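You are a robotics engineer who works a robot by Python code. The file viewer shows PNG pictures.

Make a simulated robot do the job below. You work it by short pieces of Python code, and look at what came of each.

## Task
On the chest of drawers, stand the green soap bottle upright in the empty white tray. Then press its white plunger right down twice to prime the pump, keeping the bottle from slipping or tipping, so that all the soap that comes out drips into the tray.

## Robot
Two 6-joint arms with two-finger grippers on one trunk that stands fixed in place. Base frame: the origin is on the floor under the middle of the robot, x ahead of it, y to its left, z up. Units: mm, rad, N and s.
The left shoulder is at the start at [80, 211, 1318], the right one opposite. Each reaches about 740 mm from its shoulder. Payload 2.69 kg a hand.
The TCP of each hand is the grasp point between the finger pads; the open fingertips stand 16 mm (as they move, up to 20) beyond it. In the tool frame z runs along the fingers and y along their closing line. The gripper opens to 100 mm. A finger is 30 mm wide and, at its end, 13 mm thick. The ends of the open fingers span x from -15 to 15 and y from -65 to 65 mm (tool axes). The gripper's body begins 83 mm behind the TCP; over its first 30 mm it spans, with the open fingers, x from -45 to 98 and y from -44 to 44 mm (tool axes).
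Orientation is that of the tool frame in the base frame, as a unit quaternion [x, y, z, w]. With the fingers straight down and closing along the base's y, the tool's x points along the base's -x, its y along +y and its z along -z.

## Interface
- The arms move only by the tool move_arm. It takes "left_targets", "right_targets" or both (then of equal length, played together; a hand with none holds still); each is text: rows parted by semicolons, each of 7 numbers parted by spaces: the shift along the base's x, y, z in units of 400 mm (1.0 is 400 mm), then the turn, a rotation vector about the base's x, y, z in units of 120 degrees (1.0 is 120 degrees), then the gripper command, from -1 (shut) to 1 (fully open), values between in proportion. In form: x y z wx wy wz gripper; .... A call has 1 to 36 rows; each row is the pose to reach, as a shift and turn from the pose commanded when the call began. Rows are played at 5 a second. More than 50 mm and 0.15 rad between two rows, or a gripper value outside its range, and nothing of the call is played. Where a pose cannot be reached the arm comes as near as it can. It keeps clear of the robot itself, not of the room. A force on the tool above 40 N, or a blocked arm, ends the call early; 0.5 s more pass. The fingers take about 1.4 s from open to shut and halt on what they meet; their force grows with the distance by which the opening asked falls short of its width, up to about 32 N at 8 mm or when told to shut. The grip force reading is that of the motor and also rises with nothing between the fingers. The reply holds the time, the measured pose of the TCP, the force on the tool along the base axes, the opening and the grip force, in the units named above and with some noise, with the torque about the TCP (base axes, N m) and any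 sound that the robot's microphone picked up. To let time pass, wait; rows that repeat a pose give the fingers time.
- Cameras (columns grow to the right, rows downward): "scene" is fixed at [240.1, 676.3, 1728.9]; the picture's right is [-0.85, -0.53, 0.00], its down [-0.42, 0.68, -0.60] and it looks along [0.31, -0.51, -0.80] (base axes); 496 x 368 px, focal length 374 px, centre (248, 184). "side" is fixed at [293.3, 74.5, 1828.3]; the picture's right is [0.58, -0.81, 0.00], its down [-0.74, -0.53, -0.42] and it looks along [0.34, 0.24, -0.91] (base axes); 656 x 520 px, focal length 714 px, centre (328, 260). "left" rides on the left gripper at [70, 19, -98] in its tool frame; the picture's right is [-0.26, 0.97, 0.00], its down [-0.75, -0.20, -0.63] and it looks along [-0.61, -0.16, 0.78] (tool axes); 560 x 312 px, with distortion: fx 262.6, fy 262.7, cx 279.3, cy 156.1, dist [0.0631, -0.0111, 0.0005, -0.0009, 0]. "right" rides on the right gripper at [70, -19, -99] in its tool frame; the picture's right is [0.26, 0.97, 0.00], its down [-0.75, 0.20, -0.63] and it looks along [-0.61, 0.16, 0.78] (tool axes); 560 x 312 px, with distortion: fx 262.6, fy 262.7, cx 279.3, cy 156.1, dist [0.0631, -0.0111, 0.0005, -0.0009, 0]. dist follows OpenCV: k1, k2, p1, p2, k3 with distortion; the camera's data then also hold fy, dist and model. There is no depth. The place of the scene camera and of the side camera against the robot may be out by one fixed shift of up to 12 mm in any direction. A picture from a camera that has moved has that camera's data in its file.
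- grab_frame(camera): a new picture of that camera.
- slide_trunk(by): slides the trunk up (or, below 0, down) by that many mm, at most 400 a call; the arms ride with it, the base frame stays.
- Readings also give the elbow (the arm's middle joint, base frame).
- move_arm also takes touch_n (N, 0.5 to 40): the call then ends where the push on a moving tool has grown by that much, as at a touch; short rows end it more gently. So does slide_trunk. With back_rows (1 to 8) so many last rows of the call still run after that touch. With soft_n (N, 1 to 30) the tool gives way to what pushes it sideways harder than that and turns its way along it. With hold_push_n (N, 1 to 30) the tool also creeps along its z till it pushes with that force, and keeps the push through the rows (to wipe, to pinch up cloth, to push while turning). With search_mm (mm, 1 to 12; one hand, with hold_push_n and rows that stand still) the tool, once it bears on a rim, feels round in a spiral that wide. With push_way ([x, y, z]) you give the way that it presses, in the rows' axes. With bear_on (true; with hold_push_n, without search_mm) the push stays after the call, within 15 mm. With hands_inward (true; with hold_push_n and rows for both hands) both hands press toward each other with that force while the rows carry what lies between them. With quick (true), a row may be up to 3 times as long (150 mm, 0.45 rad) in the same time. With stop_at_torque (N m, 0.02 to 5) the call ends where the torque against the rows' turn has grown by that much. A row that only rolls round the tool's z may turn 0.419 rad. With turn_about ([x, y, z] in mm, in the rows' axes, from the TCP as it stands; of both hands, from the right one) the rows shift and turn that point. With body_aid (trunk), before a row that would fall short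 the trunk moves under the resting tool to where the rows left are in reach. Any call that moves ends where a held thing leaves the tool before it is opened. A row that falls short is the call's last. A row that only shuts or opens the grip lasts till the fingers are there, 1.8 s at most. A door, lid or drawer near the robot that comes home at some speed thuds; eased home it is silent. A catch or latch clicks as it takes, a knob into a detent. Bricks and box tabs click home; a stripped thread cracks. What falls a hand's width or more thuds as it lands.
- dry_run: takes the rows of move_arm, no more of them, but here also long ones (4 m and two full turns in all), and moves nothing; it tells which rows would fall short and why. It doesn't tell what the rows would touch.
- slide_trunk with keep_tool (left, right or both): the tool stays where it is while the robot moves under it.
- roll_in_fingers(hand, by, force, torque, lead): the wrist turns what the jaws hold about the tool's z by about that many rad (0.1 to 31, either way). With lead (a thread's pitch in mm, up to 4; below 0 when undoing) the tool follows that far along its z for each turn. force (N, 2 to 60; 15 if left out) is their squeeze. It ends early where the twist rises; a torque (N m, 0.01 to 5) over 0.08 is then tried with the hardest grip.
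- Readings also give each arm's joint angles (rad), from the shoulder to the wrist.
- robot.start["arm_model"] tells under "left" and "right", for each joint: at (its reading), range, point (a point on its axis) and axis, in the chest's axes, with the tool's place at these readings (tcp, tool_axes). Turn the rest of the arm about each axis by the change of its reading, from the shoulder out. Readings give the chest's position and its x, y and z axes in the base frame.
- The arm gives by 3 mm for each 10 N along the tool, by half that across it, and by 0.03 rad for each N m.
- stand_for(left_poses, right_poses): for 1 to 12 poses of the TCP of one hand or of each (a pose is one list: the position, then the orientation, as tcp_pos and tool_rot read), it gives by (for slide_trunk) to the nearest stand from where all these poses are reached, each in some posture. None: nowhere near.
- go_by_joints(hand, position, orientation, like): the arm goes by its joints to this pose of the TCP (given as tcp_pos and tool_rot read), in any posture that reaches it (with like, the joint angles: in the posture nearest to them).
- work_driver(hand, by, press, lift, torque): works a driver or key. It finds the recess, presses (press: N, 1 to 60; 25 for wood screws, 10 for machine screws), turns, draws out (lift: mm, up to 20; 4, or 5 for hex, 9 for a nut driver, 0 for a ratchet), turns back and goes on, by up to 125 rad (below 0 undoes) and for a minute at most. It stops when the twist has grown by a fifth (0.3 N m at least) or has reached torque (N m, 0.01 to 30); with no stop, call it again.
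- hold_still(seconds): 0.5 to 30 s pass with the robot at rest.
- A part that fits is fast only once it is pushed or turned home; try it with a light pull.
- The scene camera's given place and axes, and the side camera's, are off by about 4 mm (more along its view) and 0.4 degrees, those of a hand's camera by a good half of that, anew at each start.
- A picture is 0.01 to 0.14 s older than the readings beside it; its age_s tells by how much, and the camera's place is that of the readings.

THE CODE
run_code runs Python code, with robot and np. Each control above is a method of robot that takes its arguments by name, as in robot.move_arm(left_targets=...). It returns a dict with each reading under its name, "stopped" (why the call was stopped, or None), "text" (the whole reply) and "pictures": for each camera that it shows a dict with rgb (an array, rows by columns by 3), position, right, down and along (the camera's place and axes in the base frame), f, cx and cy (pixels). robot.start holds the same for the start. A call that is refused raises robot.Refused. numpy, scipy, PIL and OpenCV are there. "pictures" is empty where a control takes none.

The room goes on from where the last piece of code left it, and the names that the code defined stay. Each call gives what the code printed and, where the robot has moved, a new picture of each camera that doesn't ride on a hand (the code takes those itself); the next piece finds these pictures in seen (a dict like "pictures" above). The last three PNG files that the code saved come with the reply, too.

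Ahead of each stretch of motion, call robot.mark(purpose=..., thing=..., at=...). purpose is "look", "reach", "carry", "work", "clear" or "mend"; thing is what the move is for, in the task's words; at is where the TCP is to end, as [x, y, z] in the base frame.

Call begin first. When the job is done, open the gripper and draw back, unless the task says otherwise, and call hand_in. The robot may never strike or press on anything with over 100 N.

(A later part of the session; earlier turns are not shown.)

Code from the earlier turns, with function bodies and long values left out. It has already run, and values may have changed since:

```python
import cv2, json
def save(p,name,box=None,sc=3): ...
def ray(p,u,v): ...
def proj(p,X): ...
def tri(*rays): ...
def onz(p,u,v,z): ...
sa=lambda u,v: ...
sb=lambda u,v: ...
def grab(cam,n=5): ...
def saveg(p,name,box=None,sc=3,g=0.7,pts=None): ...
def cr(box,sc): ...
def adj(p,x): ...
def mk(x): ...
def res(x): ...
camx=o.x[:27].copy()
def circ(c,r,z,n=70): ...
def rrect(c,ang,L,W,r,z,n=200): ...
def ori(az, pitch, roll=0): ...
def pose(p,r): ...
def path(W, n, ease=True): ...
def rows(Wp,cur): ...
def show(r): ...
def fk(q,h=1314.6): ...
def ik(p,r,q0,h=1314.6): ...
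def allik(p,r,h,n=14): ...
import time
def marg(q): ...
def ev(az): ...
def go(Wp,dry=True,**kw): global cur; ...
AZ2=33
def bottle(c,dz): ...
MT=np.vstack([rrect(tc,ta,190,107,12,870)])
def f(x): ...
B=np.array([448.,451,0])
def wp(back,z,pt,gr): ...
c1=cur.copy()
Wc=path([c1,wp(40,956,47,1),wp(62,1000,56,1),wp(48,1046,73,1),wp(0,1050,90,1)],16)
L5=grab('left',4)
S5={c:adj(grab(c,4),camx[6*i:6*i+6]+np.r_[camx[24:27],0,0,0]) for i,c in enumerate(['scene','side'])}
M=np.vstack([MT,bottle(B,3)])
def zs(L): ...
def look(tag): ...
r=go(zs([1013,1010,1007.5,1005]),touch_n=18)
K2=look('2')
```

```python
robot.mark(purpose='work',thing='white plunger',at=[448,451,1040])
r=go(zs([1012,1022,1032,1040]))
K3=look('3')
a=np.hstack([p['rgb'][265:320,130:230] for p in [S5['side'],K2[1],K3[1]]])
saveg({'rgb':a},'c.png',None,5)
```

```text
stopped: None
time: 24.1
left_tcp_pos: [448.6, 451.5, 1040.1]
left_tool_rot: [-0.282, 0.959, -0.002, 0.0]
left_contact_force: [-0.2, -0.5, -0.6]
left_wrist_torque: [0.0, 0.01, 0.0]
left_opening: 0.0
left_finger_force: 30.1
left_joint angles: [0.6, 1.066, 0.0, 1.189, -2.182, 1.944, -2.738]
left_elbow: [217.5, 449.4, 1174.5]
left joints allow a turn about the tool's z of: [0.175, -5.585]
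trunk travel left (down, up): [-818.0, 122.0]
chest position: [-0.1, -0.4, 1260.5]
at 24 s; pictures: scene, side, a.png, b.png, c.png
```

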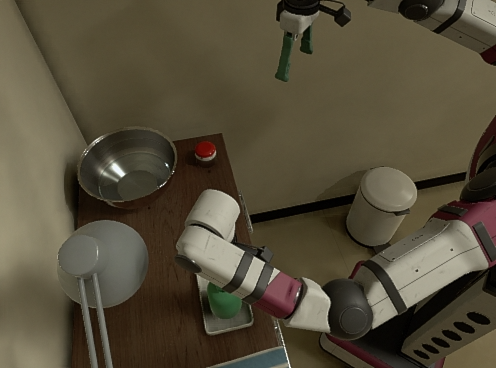

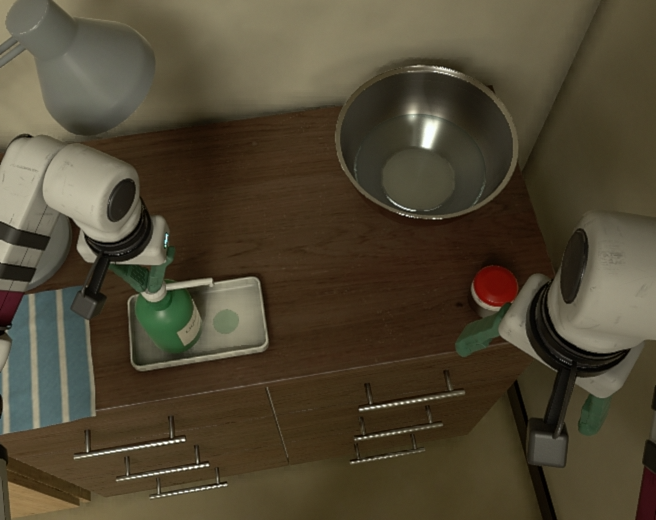

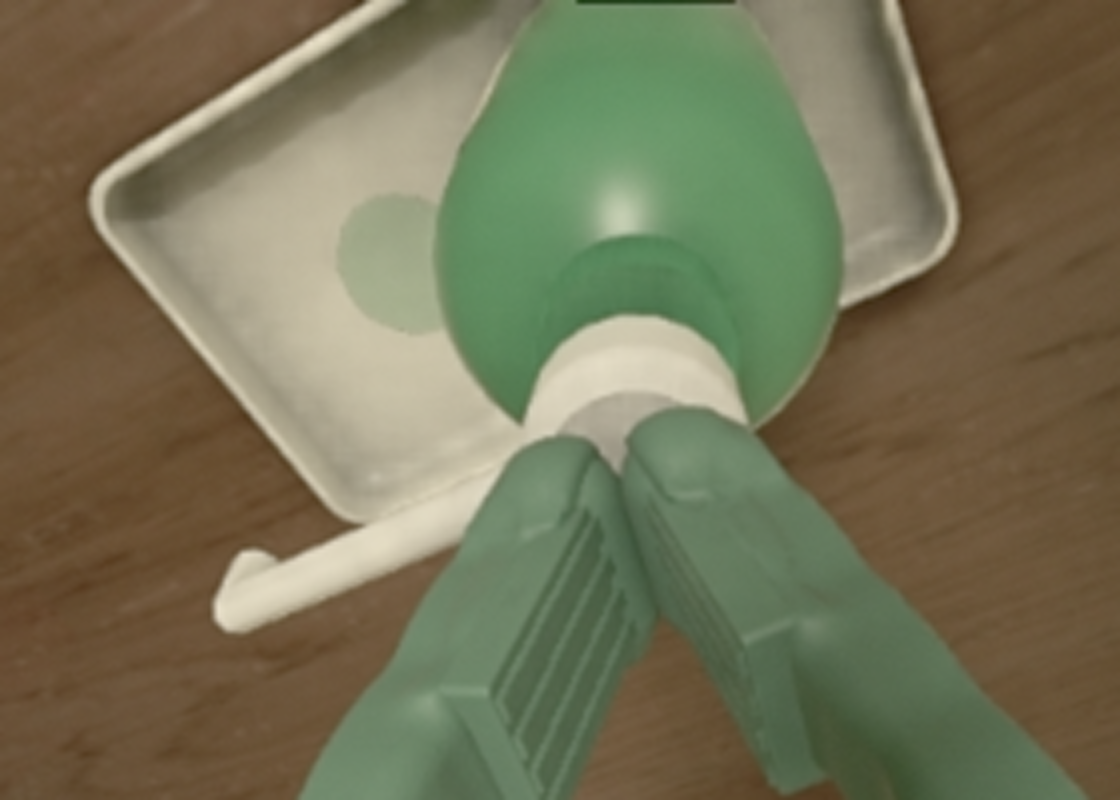

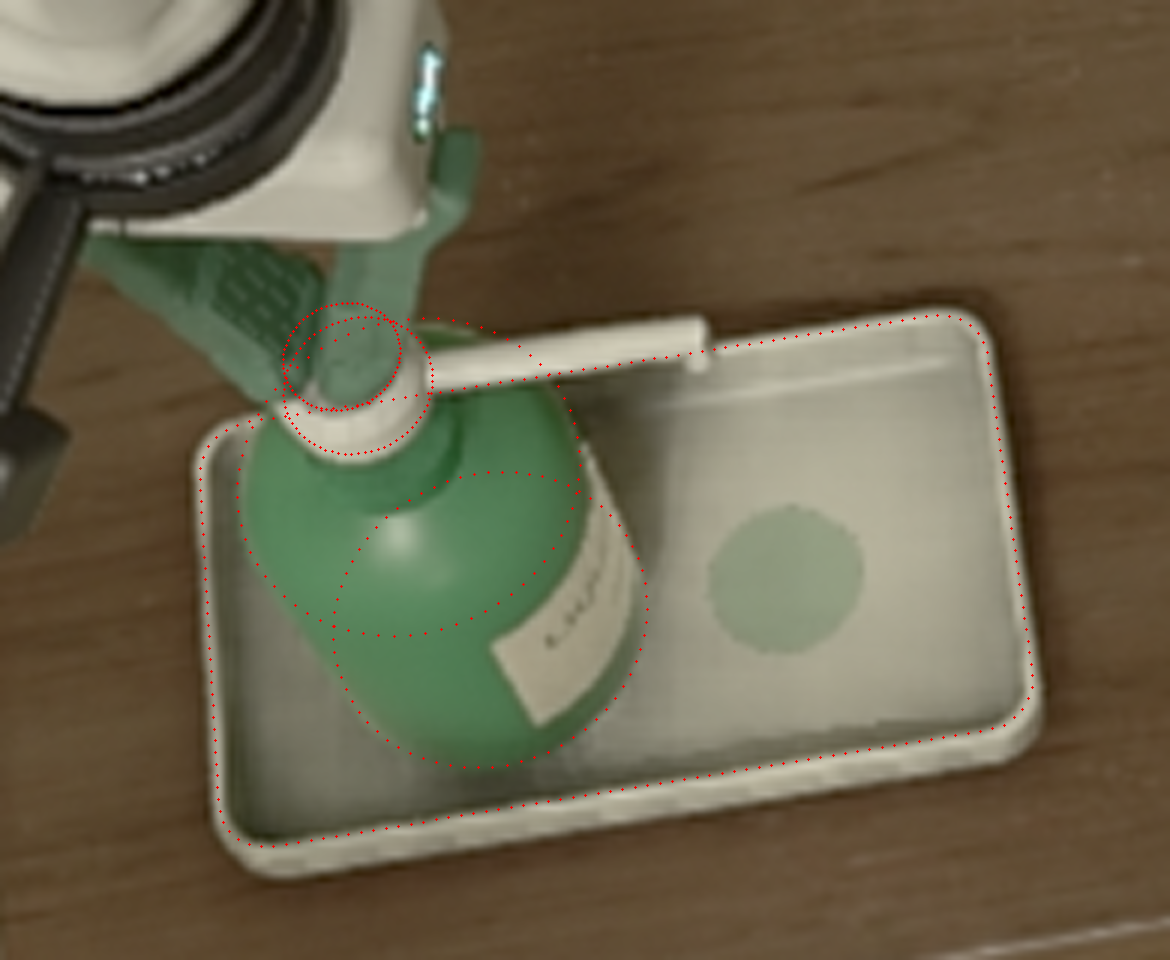

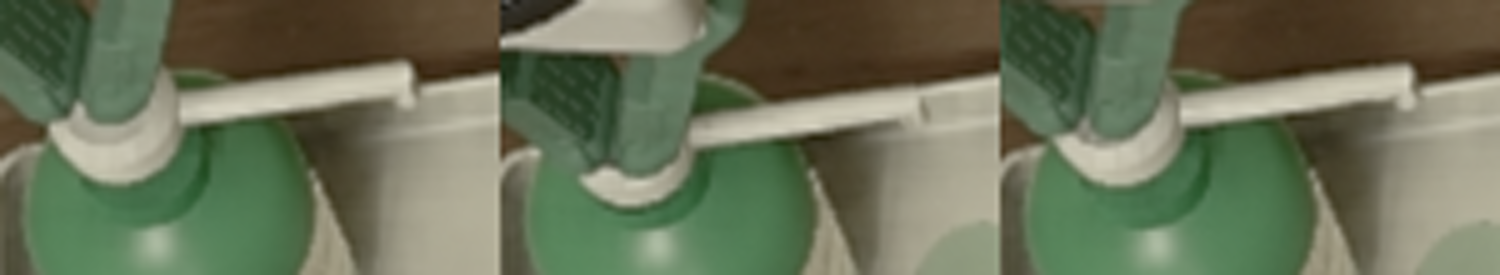

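```python
from scipy.ndimage import shift as ndshift, gaussian_filter
def off(a,b,box):
    A=gaussian_filter(a['rgb'].mean(2),.6);Bq=gaussian_filter(b['rgb'].mean(2),.6);best=[]
    sl=(slice(box[1],box[3]),slice(box[0],box[2]))
    for d in np.arange(-1,1.01,.05):
        Bs=cv2.warpAffine(Bq,np.array([[1,0,0],[0,1,-d]]),Bq.shape[::-1],flags=cv2.INTER_CUBIC)
        best.append((np.corrcoef(A[sl].ravel(),Bs[sl].ravel())[0,1],d))
    return max(best)
time.sleep(.5)
Sn=grab('side',4)
print(off(S5['side'],K3[1],(185,274,210,285)),off(S5['side'],Sn,(185,274,210,285)),'label',off(S5['side'],Sn,(174,322,200,348)))
```

```text
(np.float64(0.9990706334790649), np.float64(0.30000000000000115)) (np.float64(0.9991044903598619), np.float64(0.30000000000000115)) label (np.float64(0.9944677995565758), np.float64(0.3500000000000012))
at 24 s; pictures: none, as the robot has not moved
```

```python
robot.mark(purpose='work',thing='white plunger',at=[448,451,1018])
r=go(zs([1036,1032,1028.5,1025,1021.5,1018,1014.5,1011,1008,1005.5,1004]),touch_n=30)
K4=look('4')
```

```text
stopped: None
time: 26.6
left_tcp_pos: [447.3, 449.6, 1017.2]
left_tool_rot: [-0.281, 0.96, 0.0, 0.006]
left_contact_force: [0.7, 2.9, 22.2]
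left_wrist_torque: [0.03, 0.0, 0.0]
left_opening: 0.0
left_finger_force: 27.4
left_joint angles: [0.562, 1.033, 0.0, 1.171, -2.211, 1.88, -2.756]
left_elbow: [218.7, 445.0, 1161.7]
left joints allow a turn about the tool's z of: [0.175, -5.76]
trunk travel left (down, up): [-818.0, 122.0]
chest position: [-4.8, -1.7, 1260.5]
at 27 s; pictures: scene, side, a.png, b.png
```

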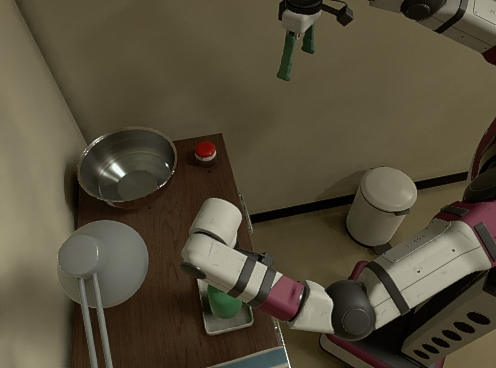

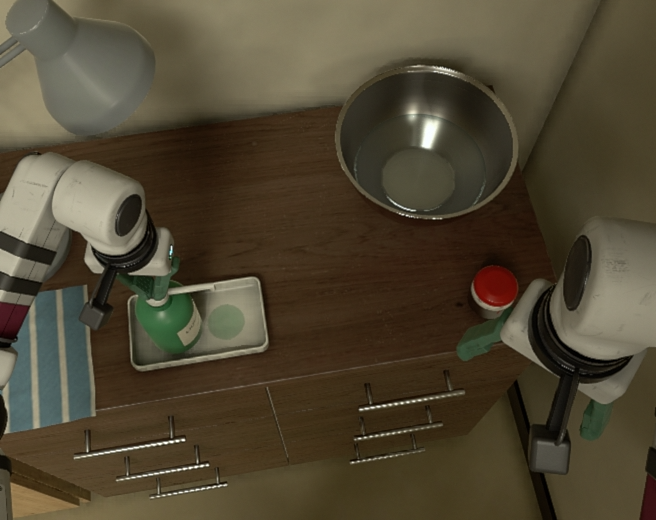

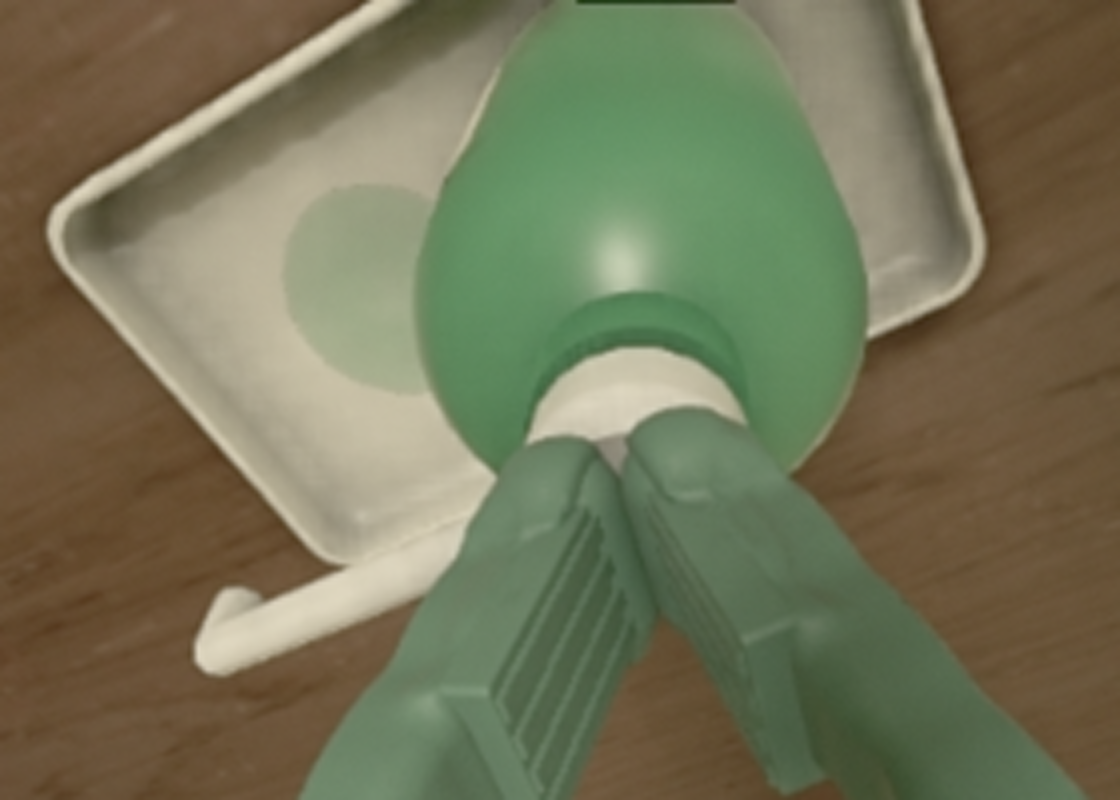

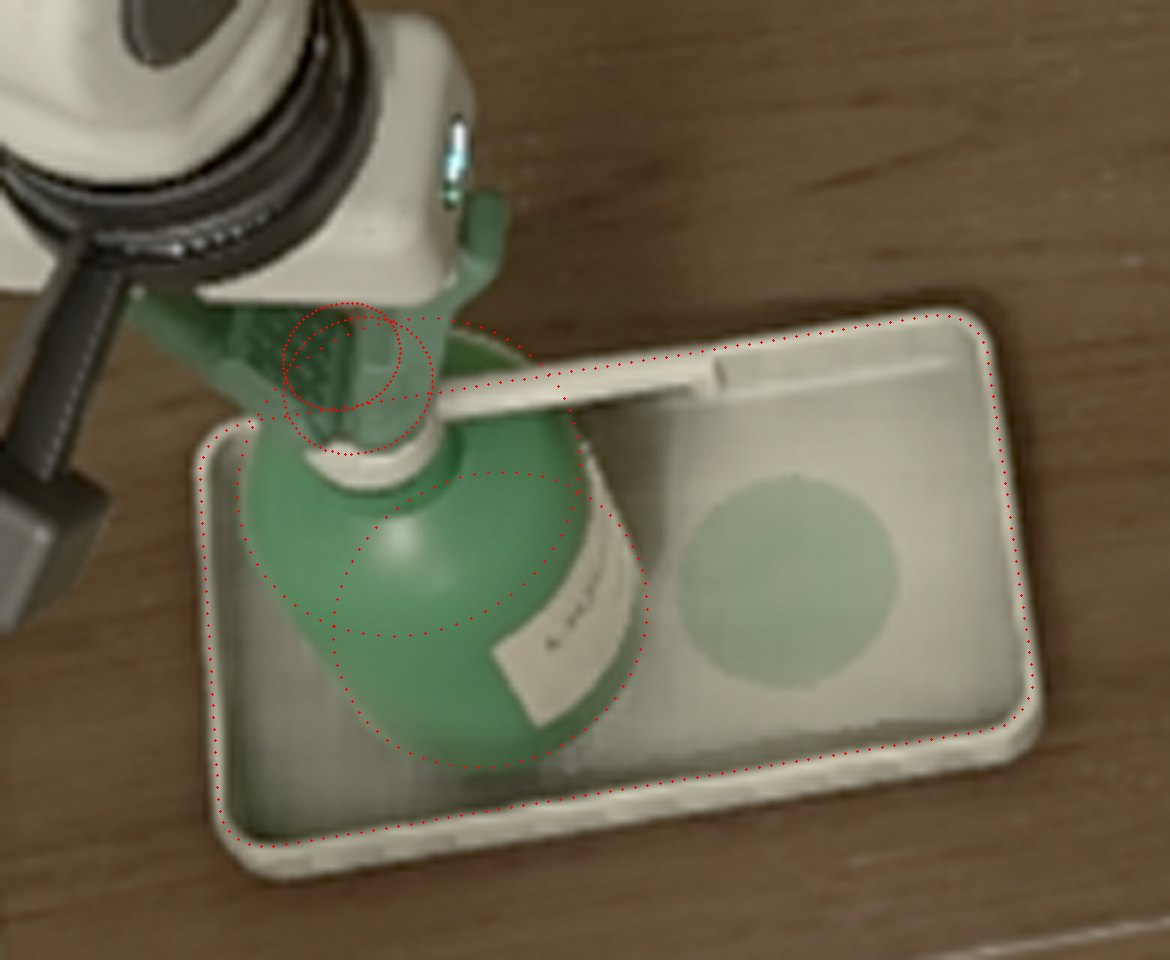

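```python
end=wp(95,1115,58,1)
Wr=path([wp(0,1042,90,-1),wp(12,1062,83,-.6),wp(50,1092,70,.4),end],9)
Wr[:,5]=np.interp(np.arange(9),[0,6],[-1,1])
Wr=np.vstack([zs([1011,1021,1032,1042]),Wr])
robot.mark(purpose='clear',thing='white plunger',at=[float(x) for x in end[:3]])
r=go(Wr)
S6={c:adj(grab(c,4),camx[6*i:6*i+6]+np.r_[camx[24:27],0,0,0]) for i,c in enumerate(['scene','side'])}
saveg(S6['side'],'a.png',(95,225,290,385),6,pts=M)
saveg(S6['scene'],'b.png',(175,235,280,345),8,pts=M)
```

```text
stopped: None
time: 29.5
left_tcp_pos: [367.5, 398.2, 1114.9]
left_tool_rot: [-0.274, 0.921, 0.08, 0.263]
left_contact_force: [-0.5, -0.4, 0.1]
left_wrist_torque: [0.0, 0.0, -0.01]
left_opening: 99.8
left_finger_force: 0.0
left_joint angles: [0.066, 1.815, 0.0, 2.182, -1.871, 1.3, -1.852]
left_elbow: [98.9, 492.5, 1332.4]
left joints allow a turn about the tool's z of: [1.047, -4.712]
trunk travel left (down, up): [-818.0, 122.0]
chest position: [0.0, -0.1, 1259.8]
at 30 s; pictures: scene, side, a.png, b.png
```

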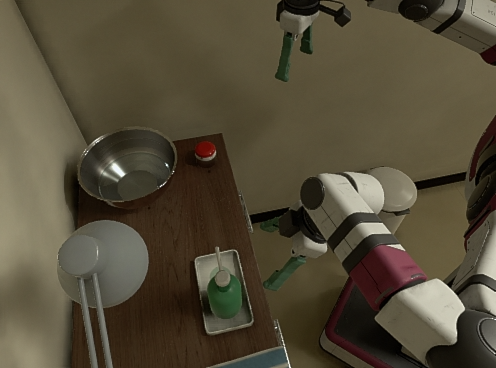

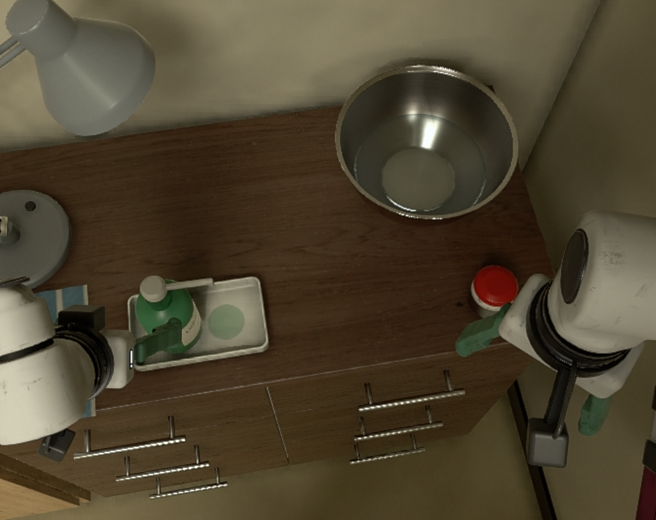

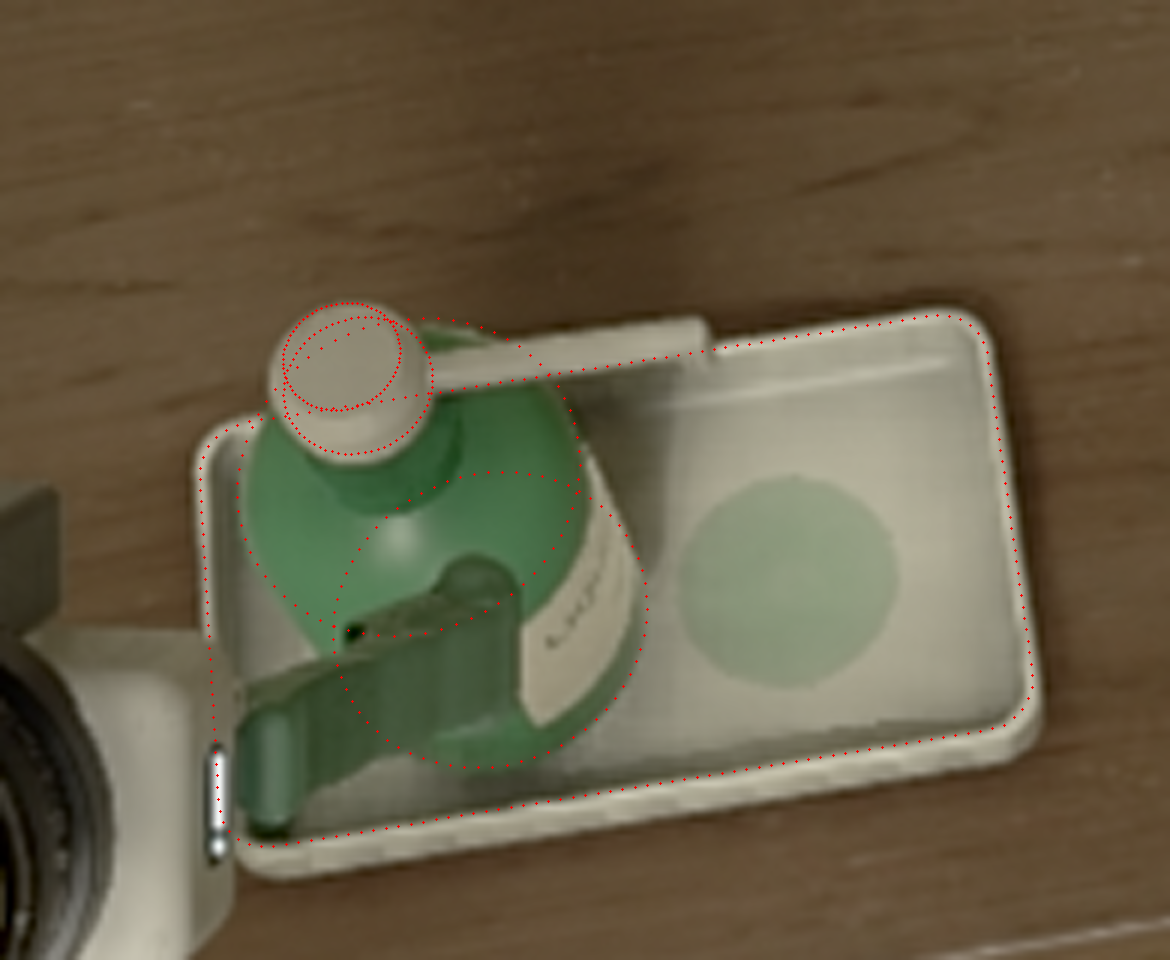

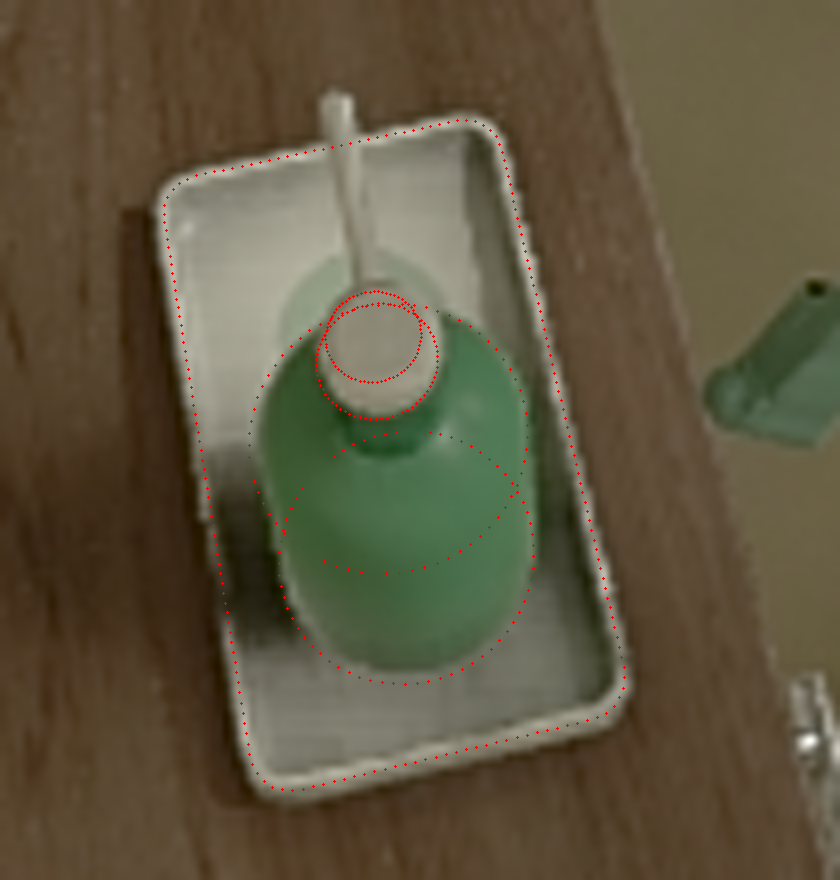

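Request:
hand_in()

```text
Handed in.
```

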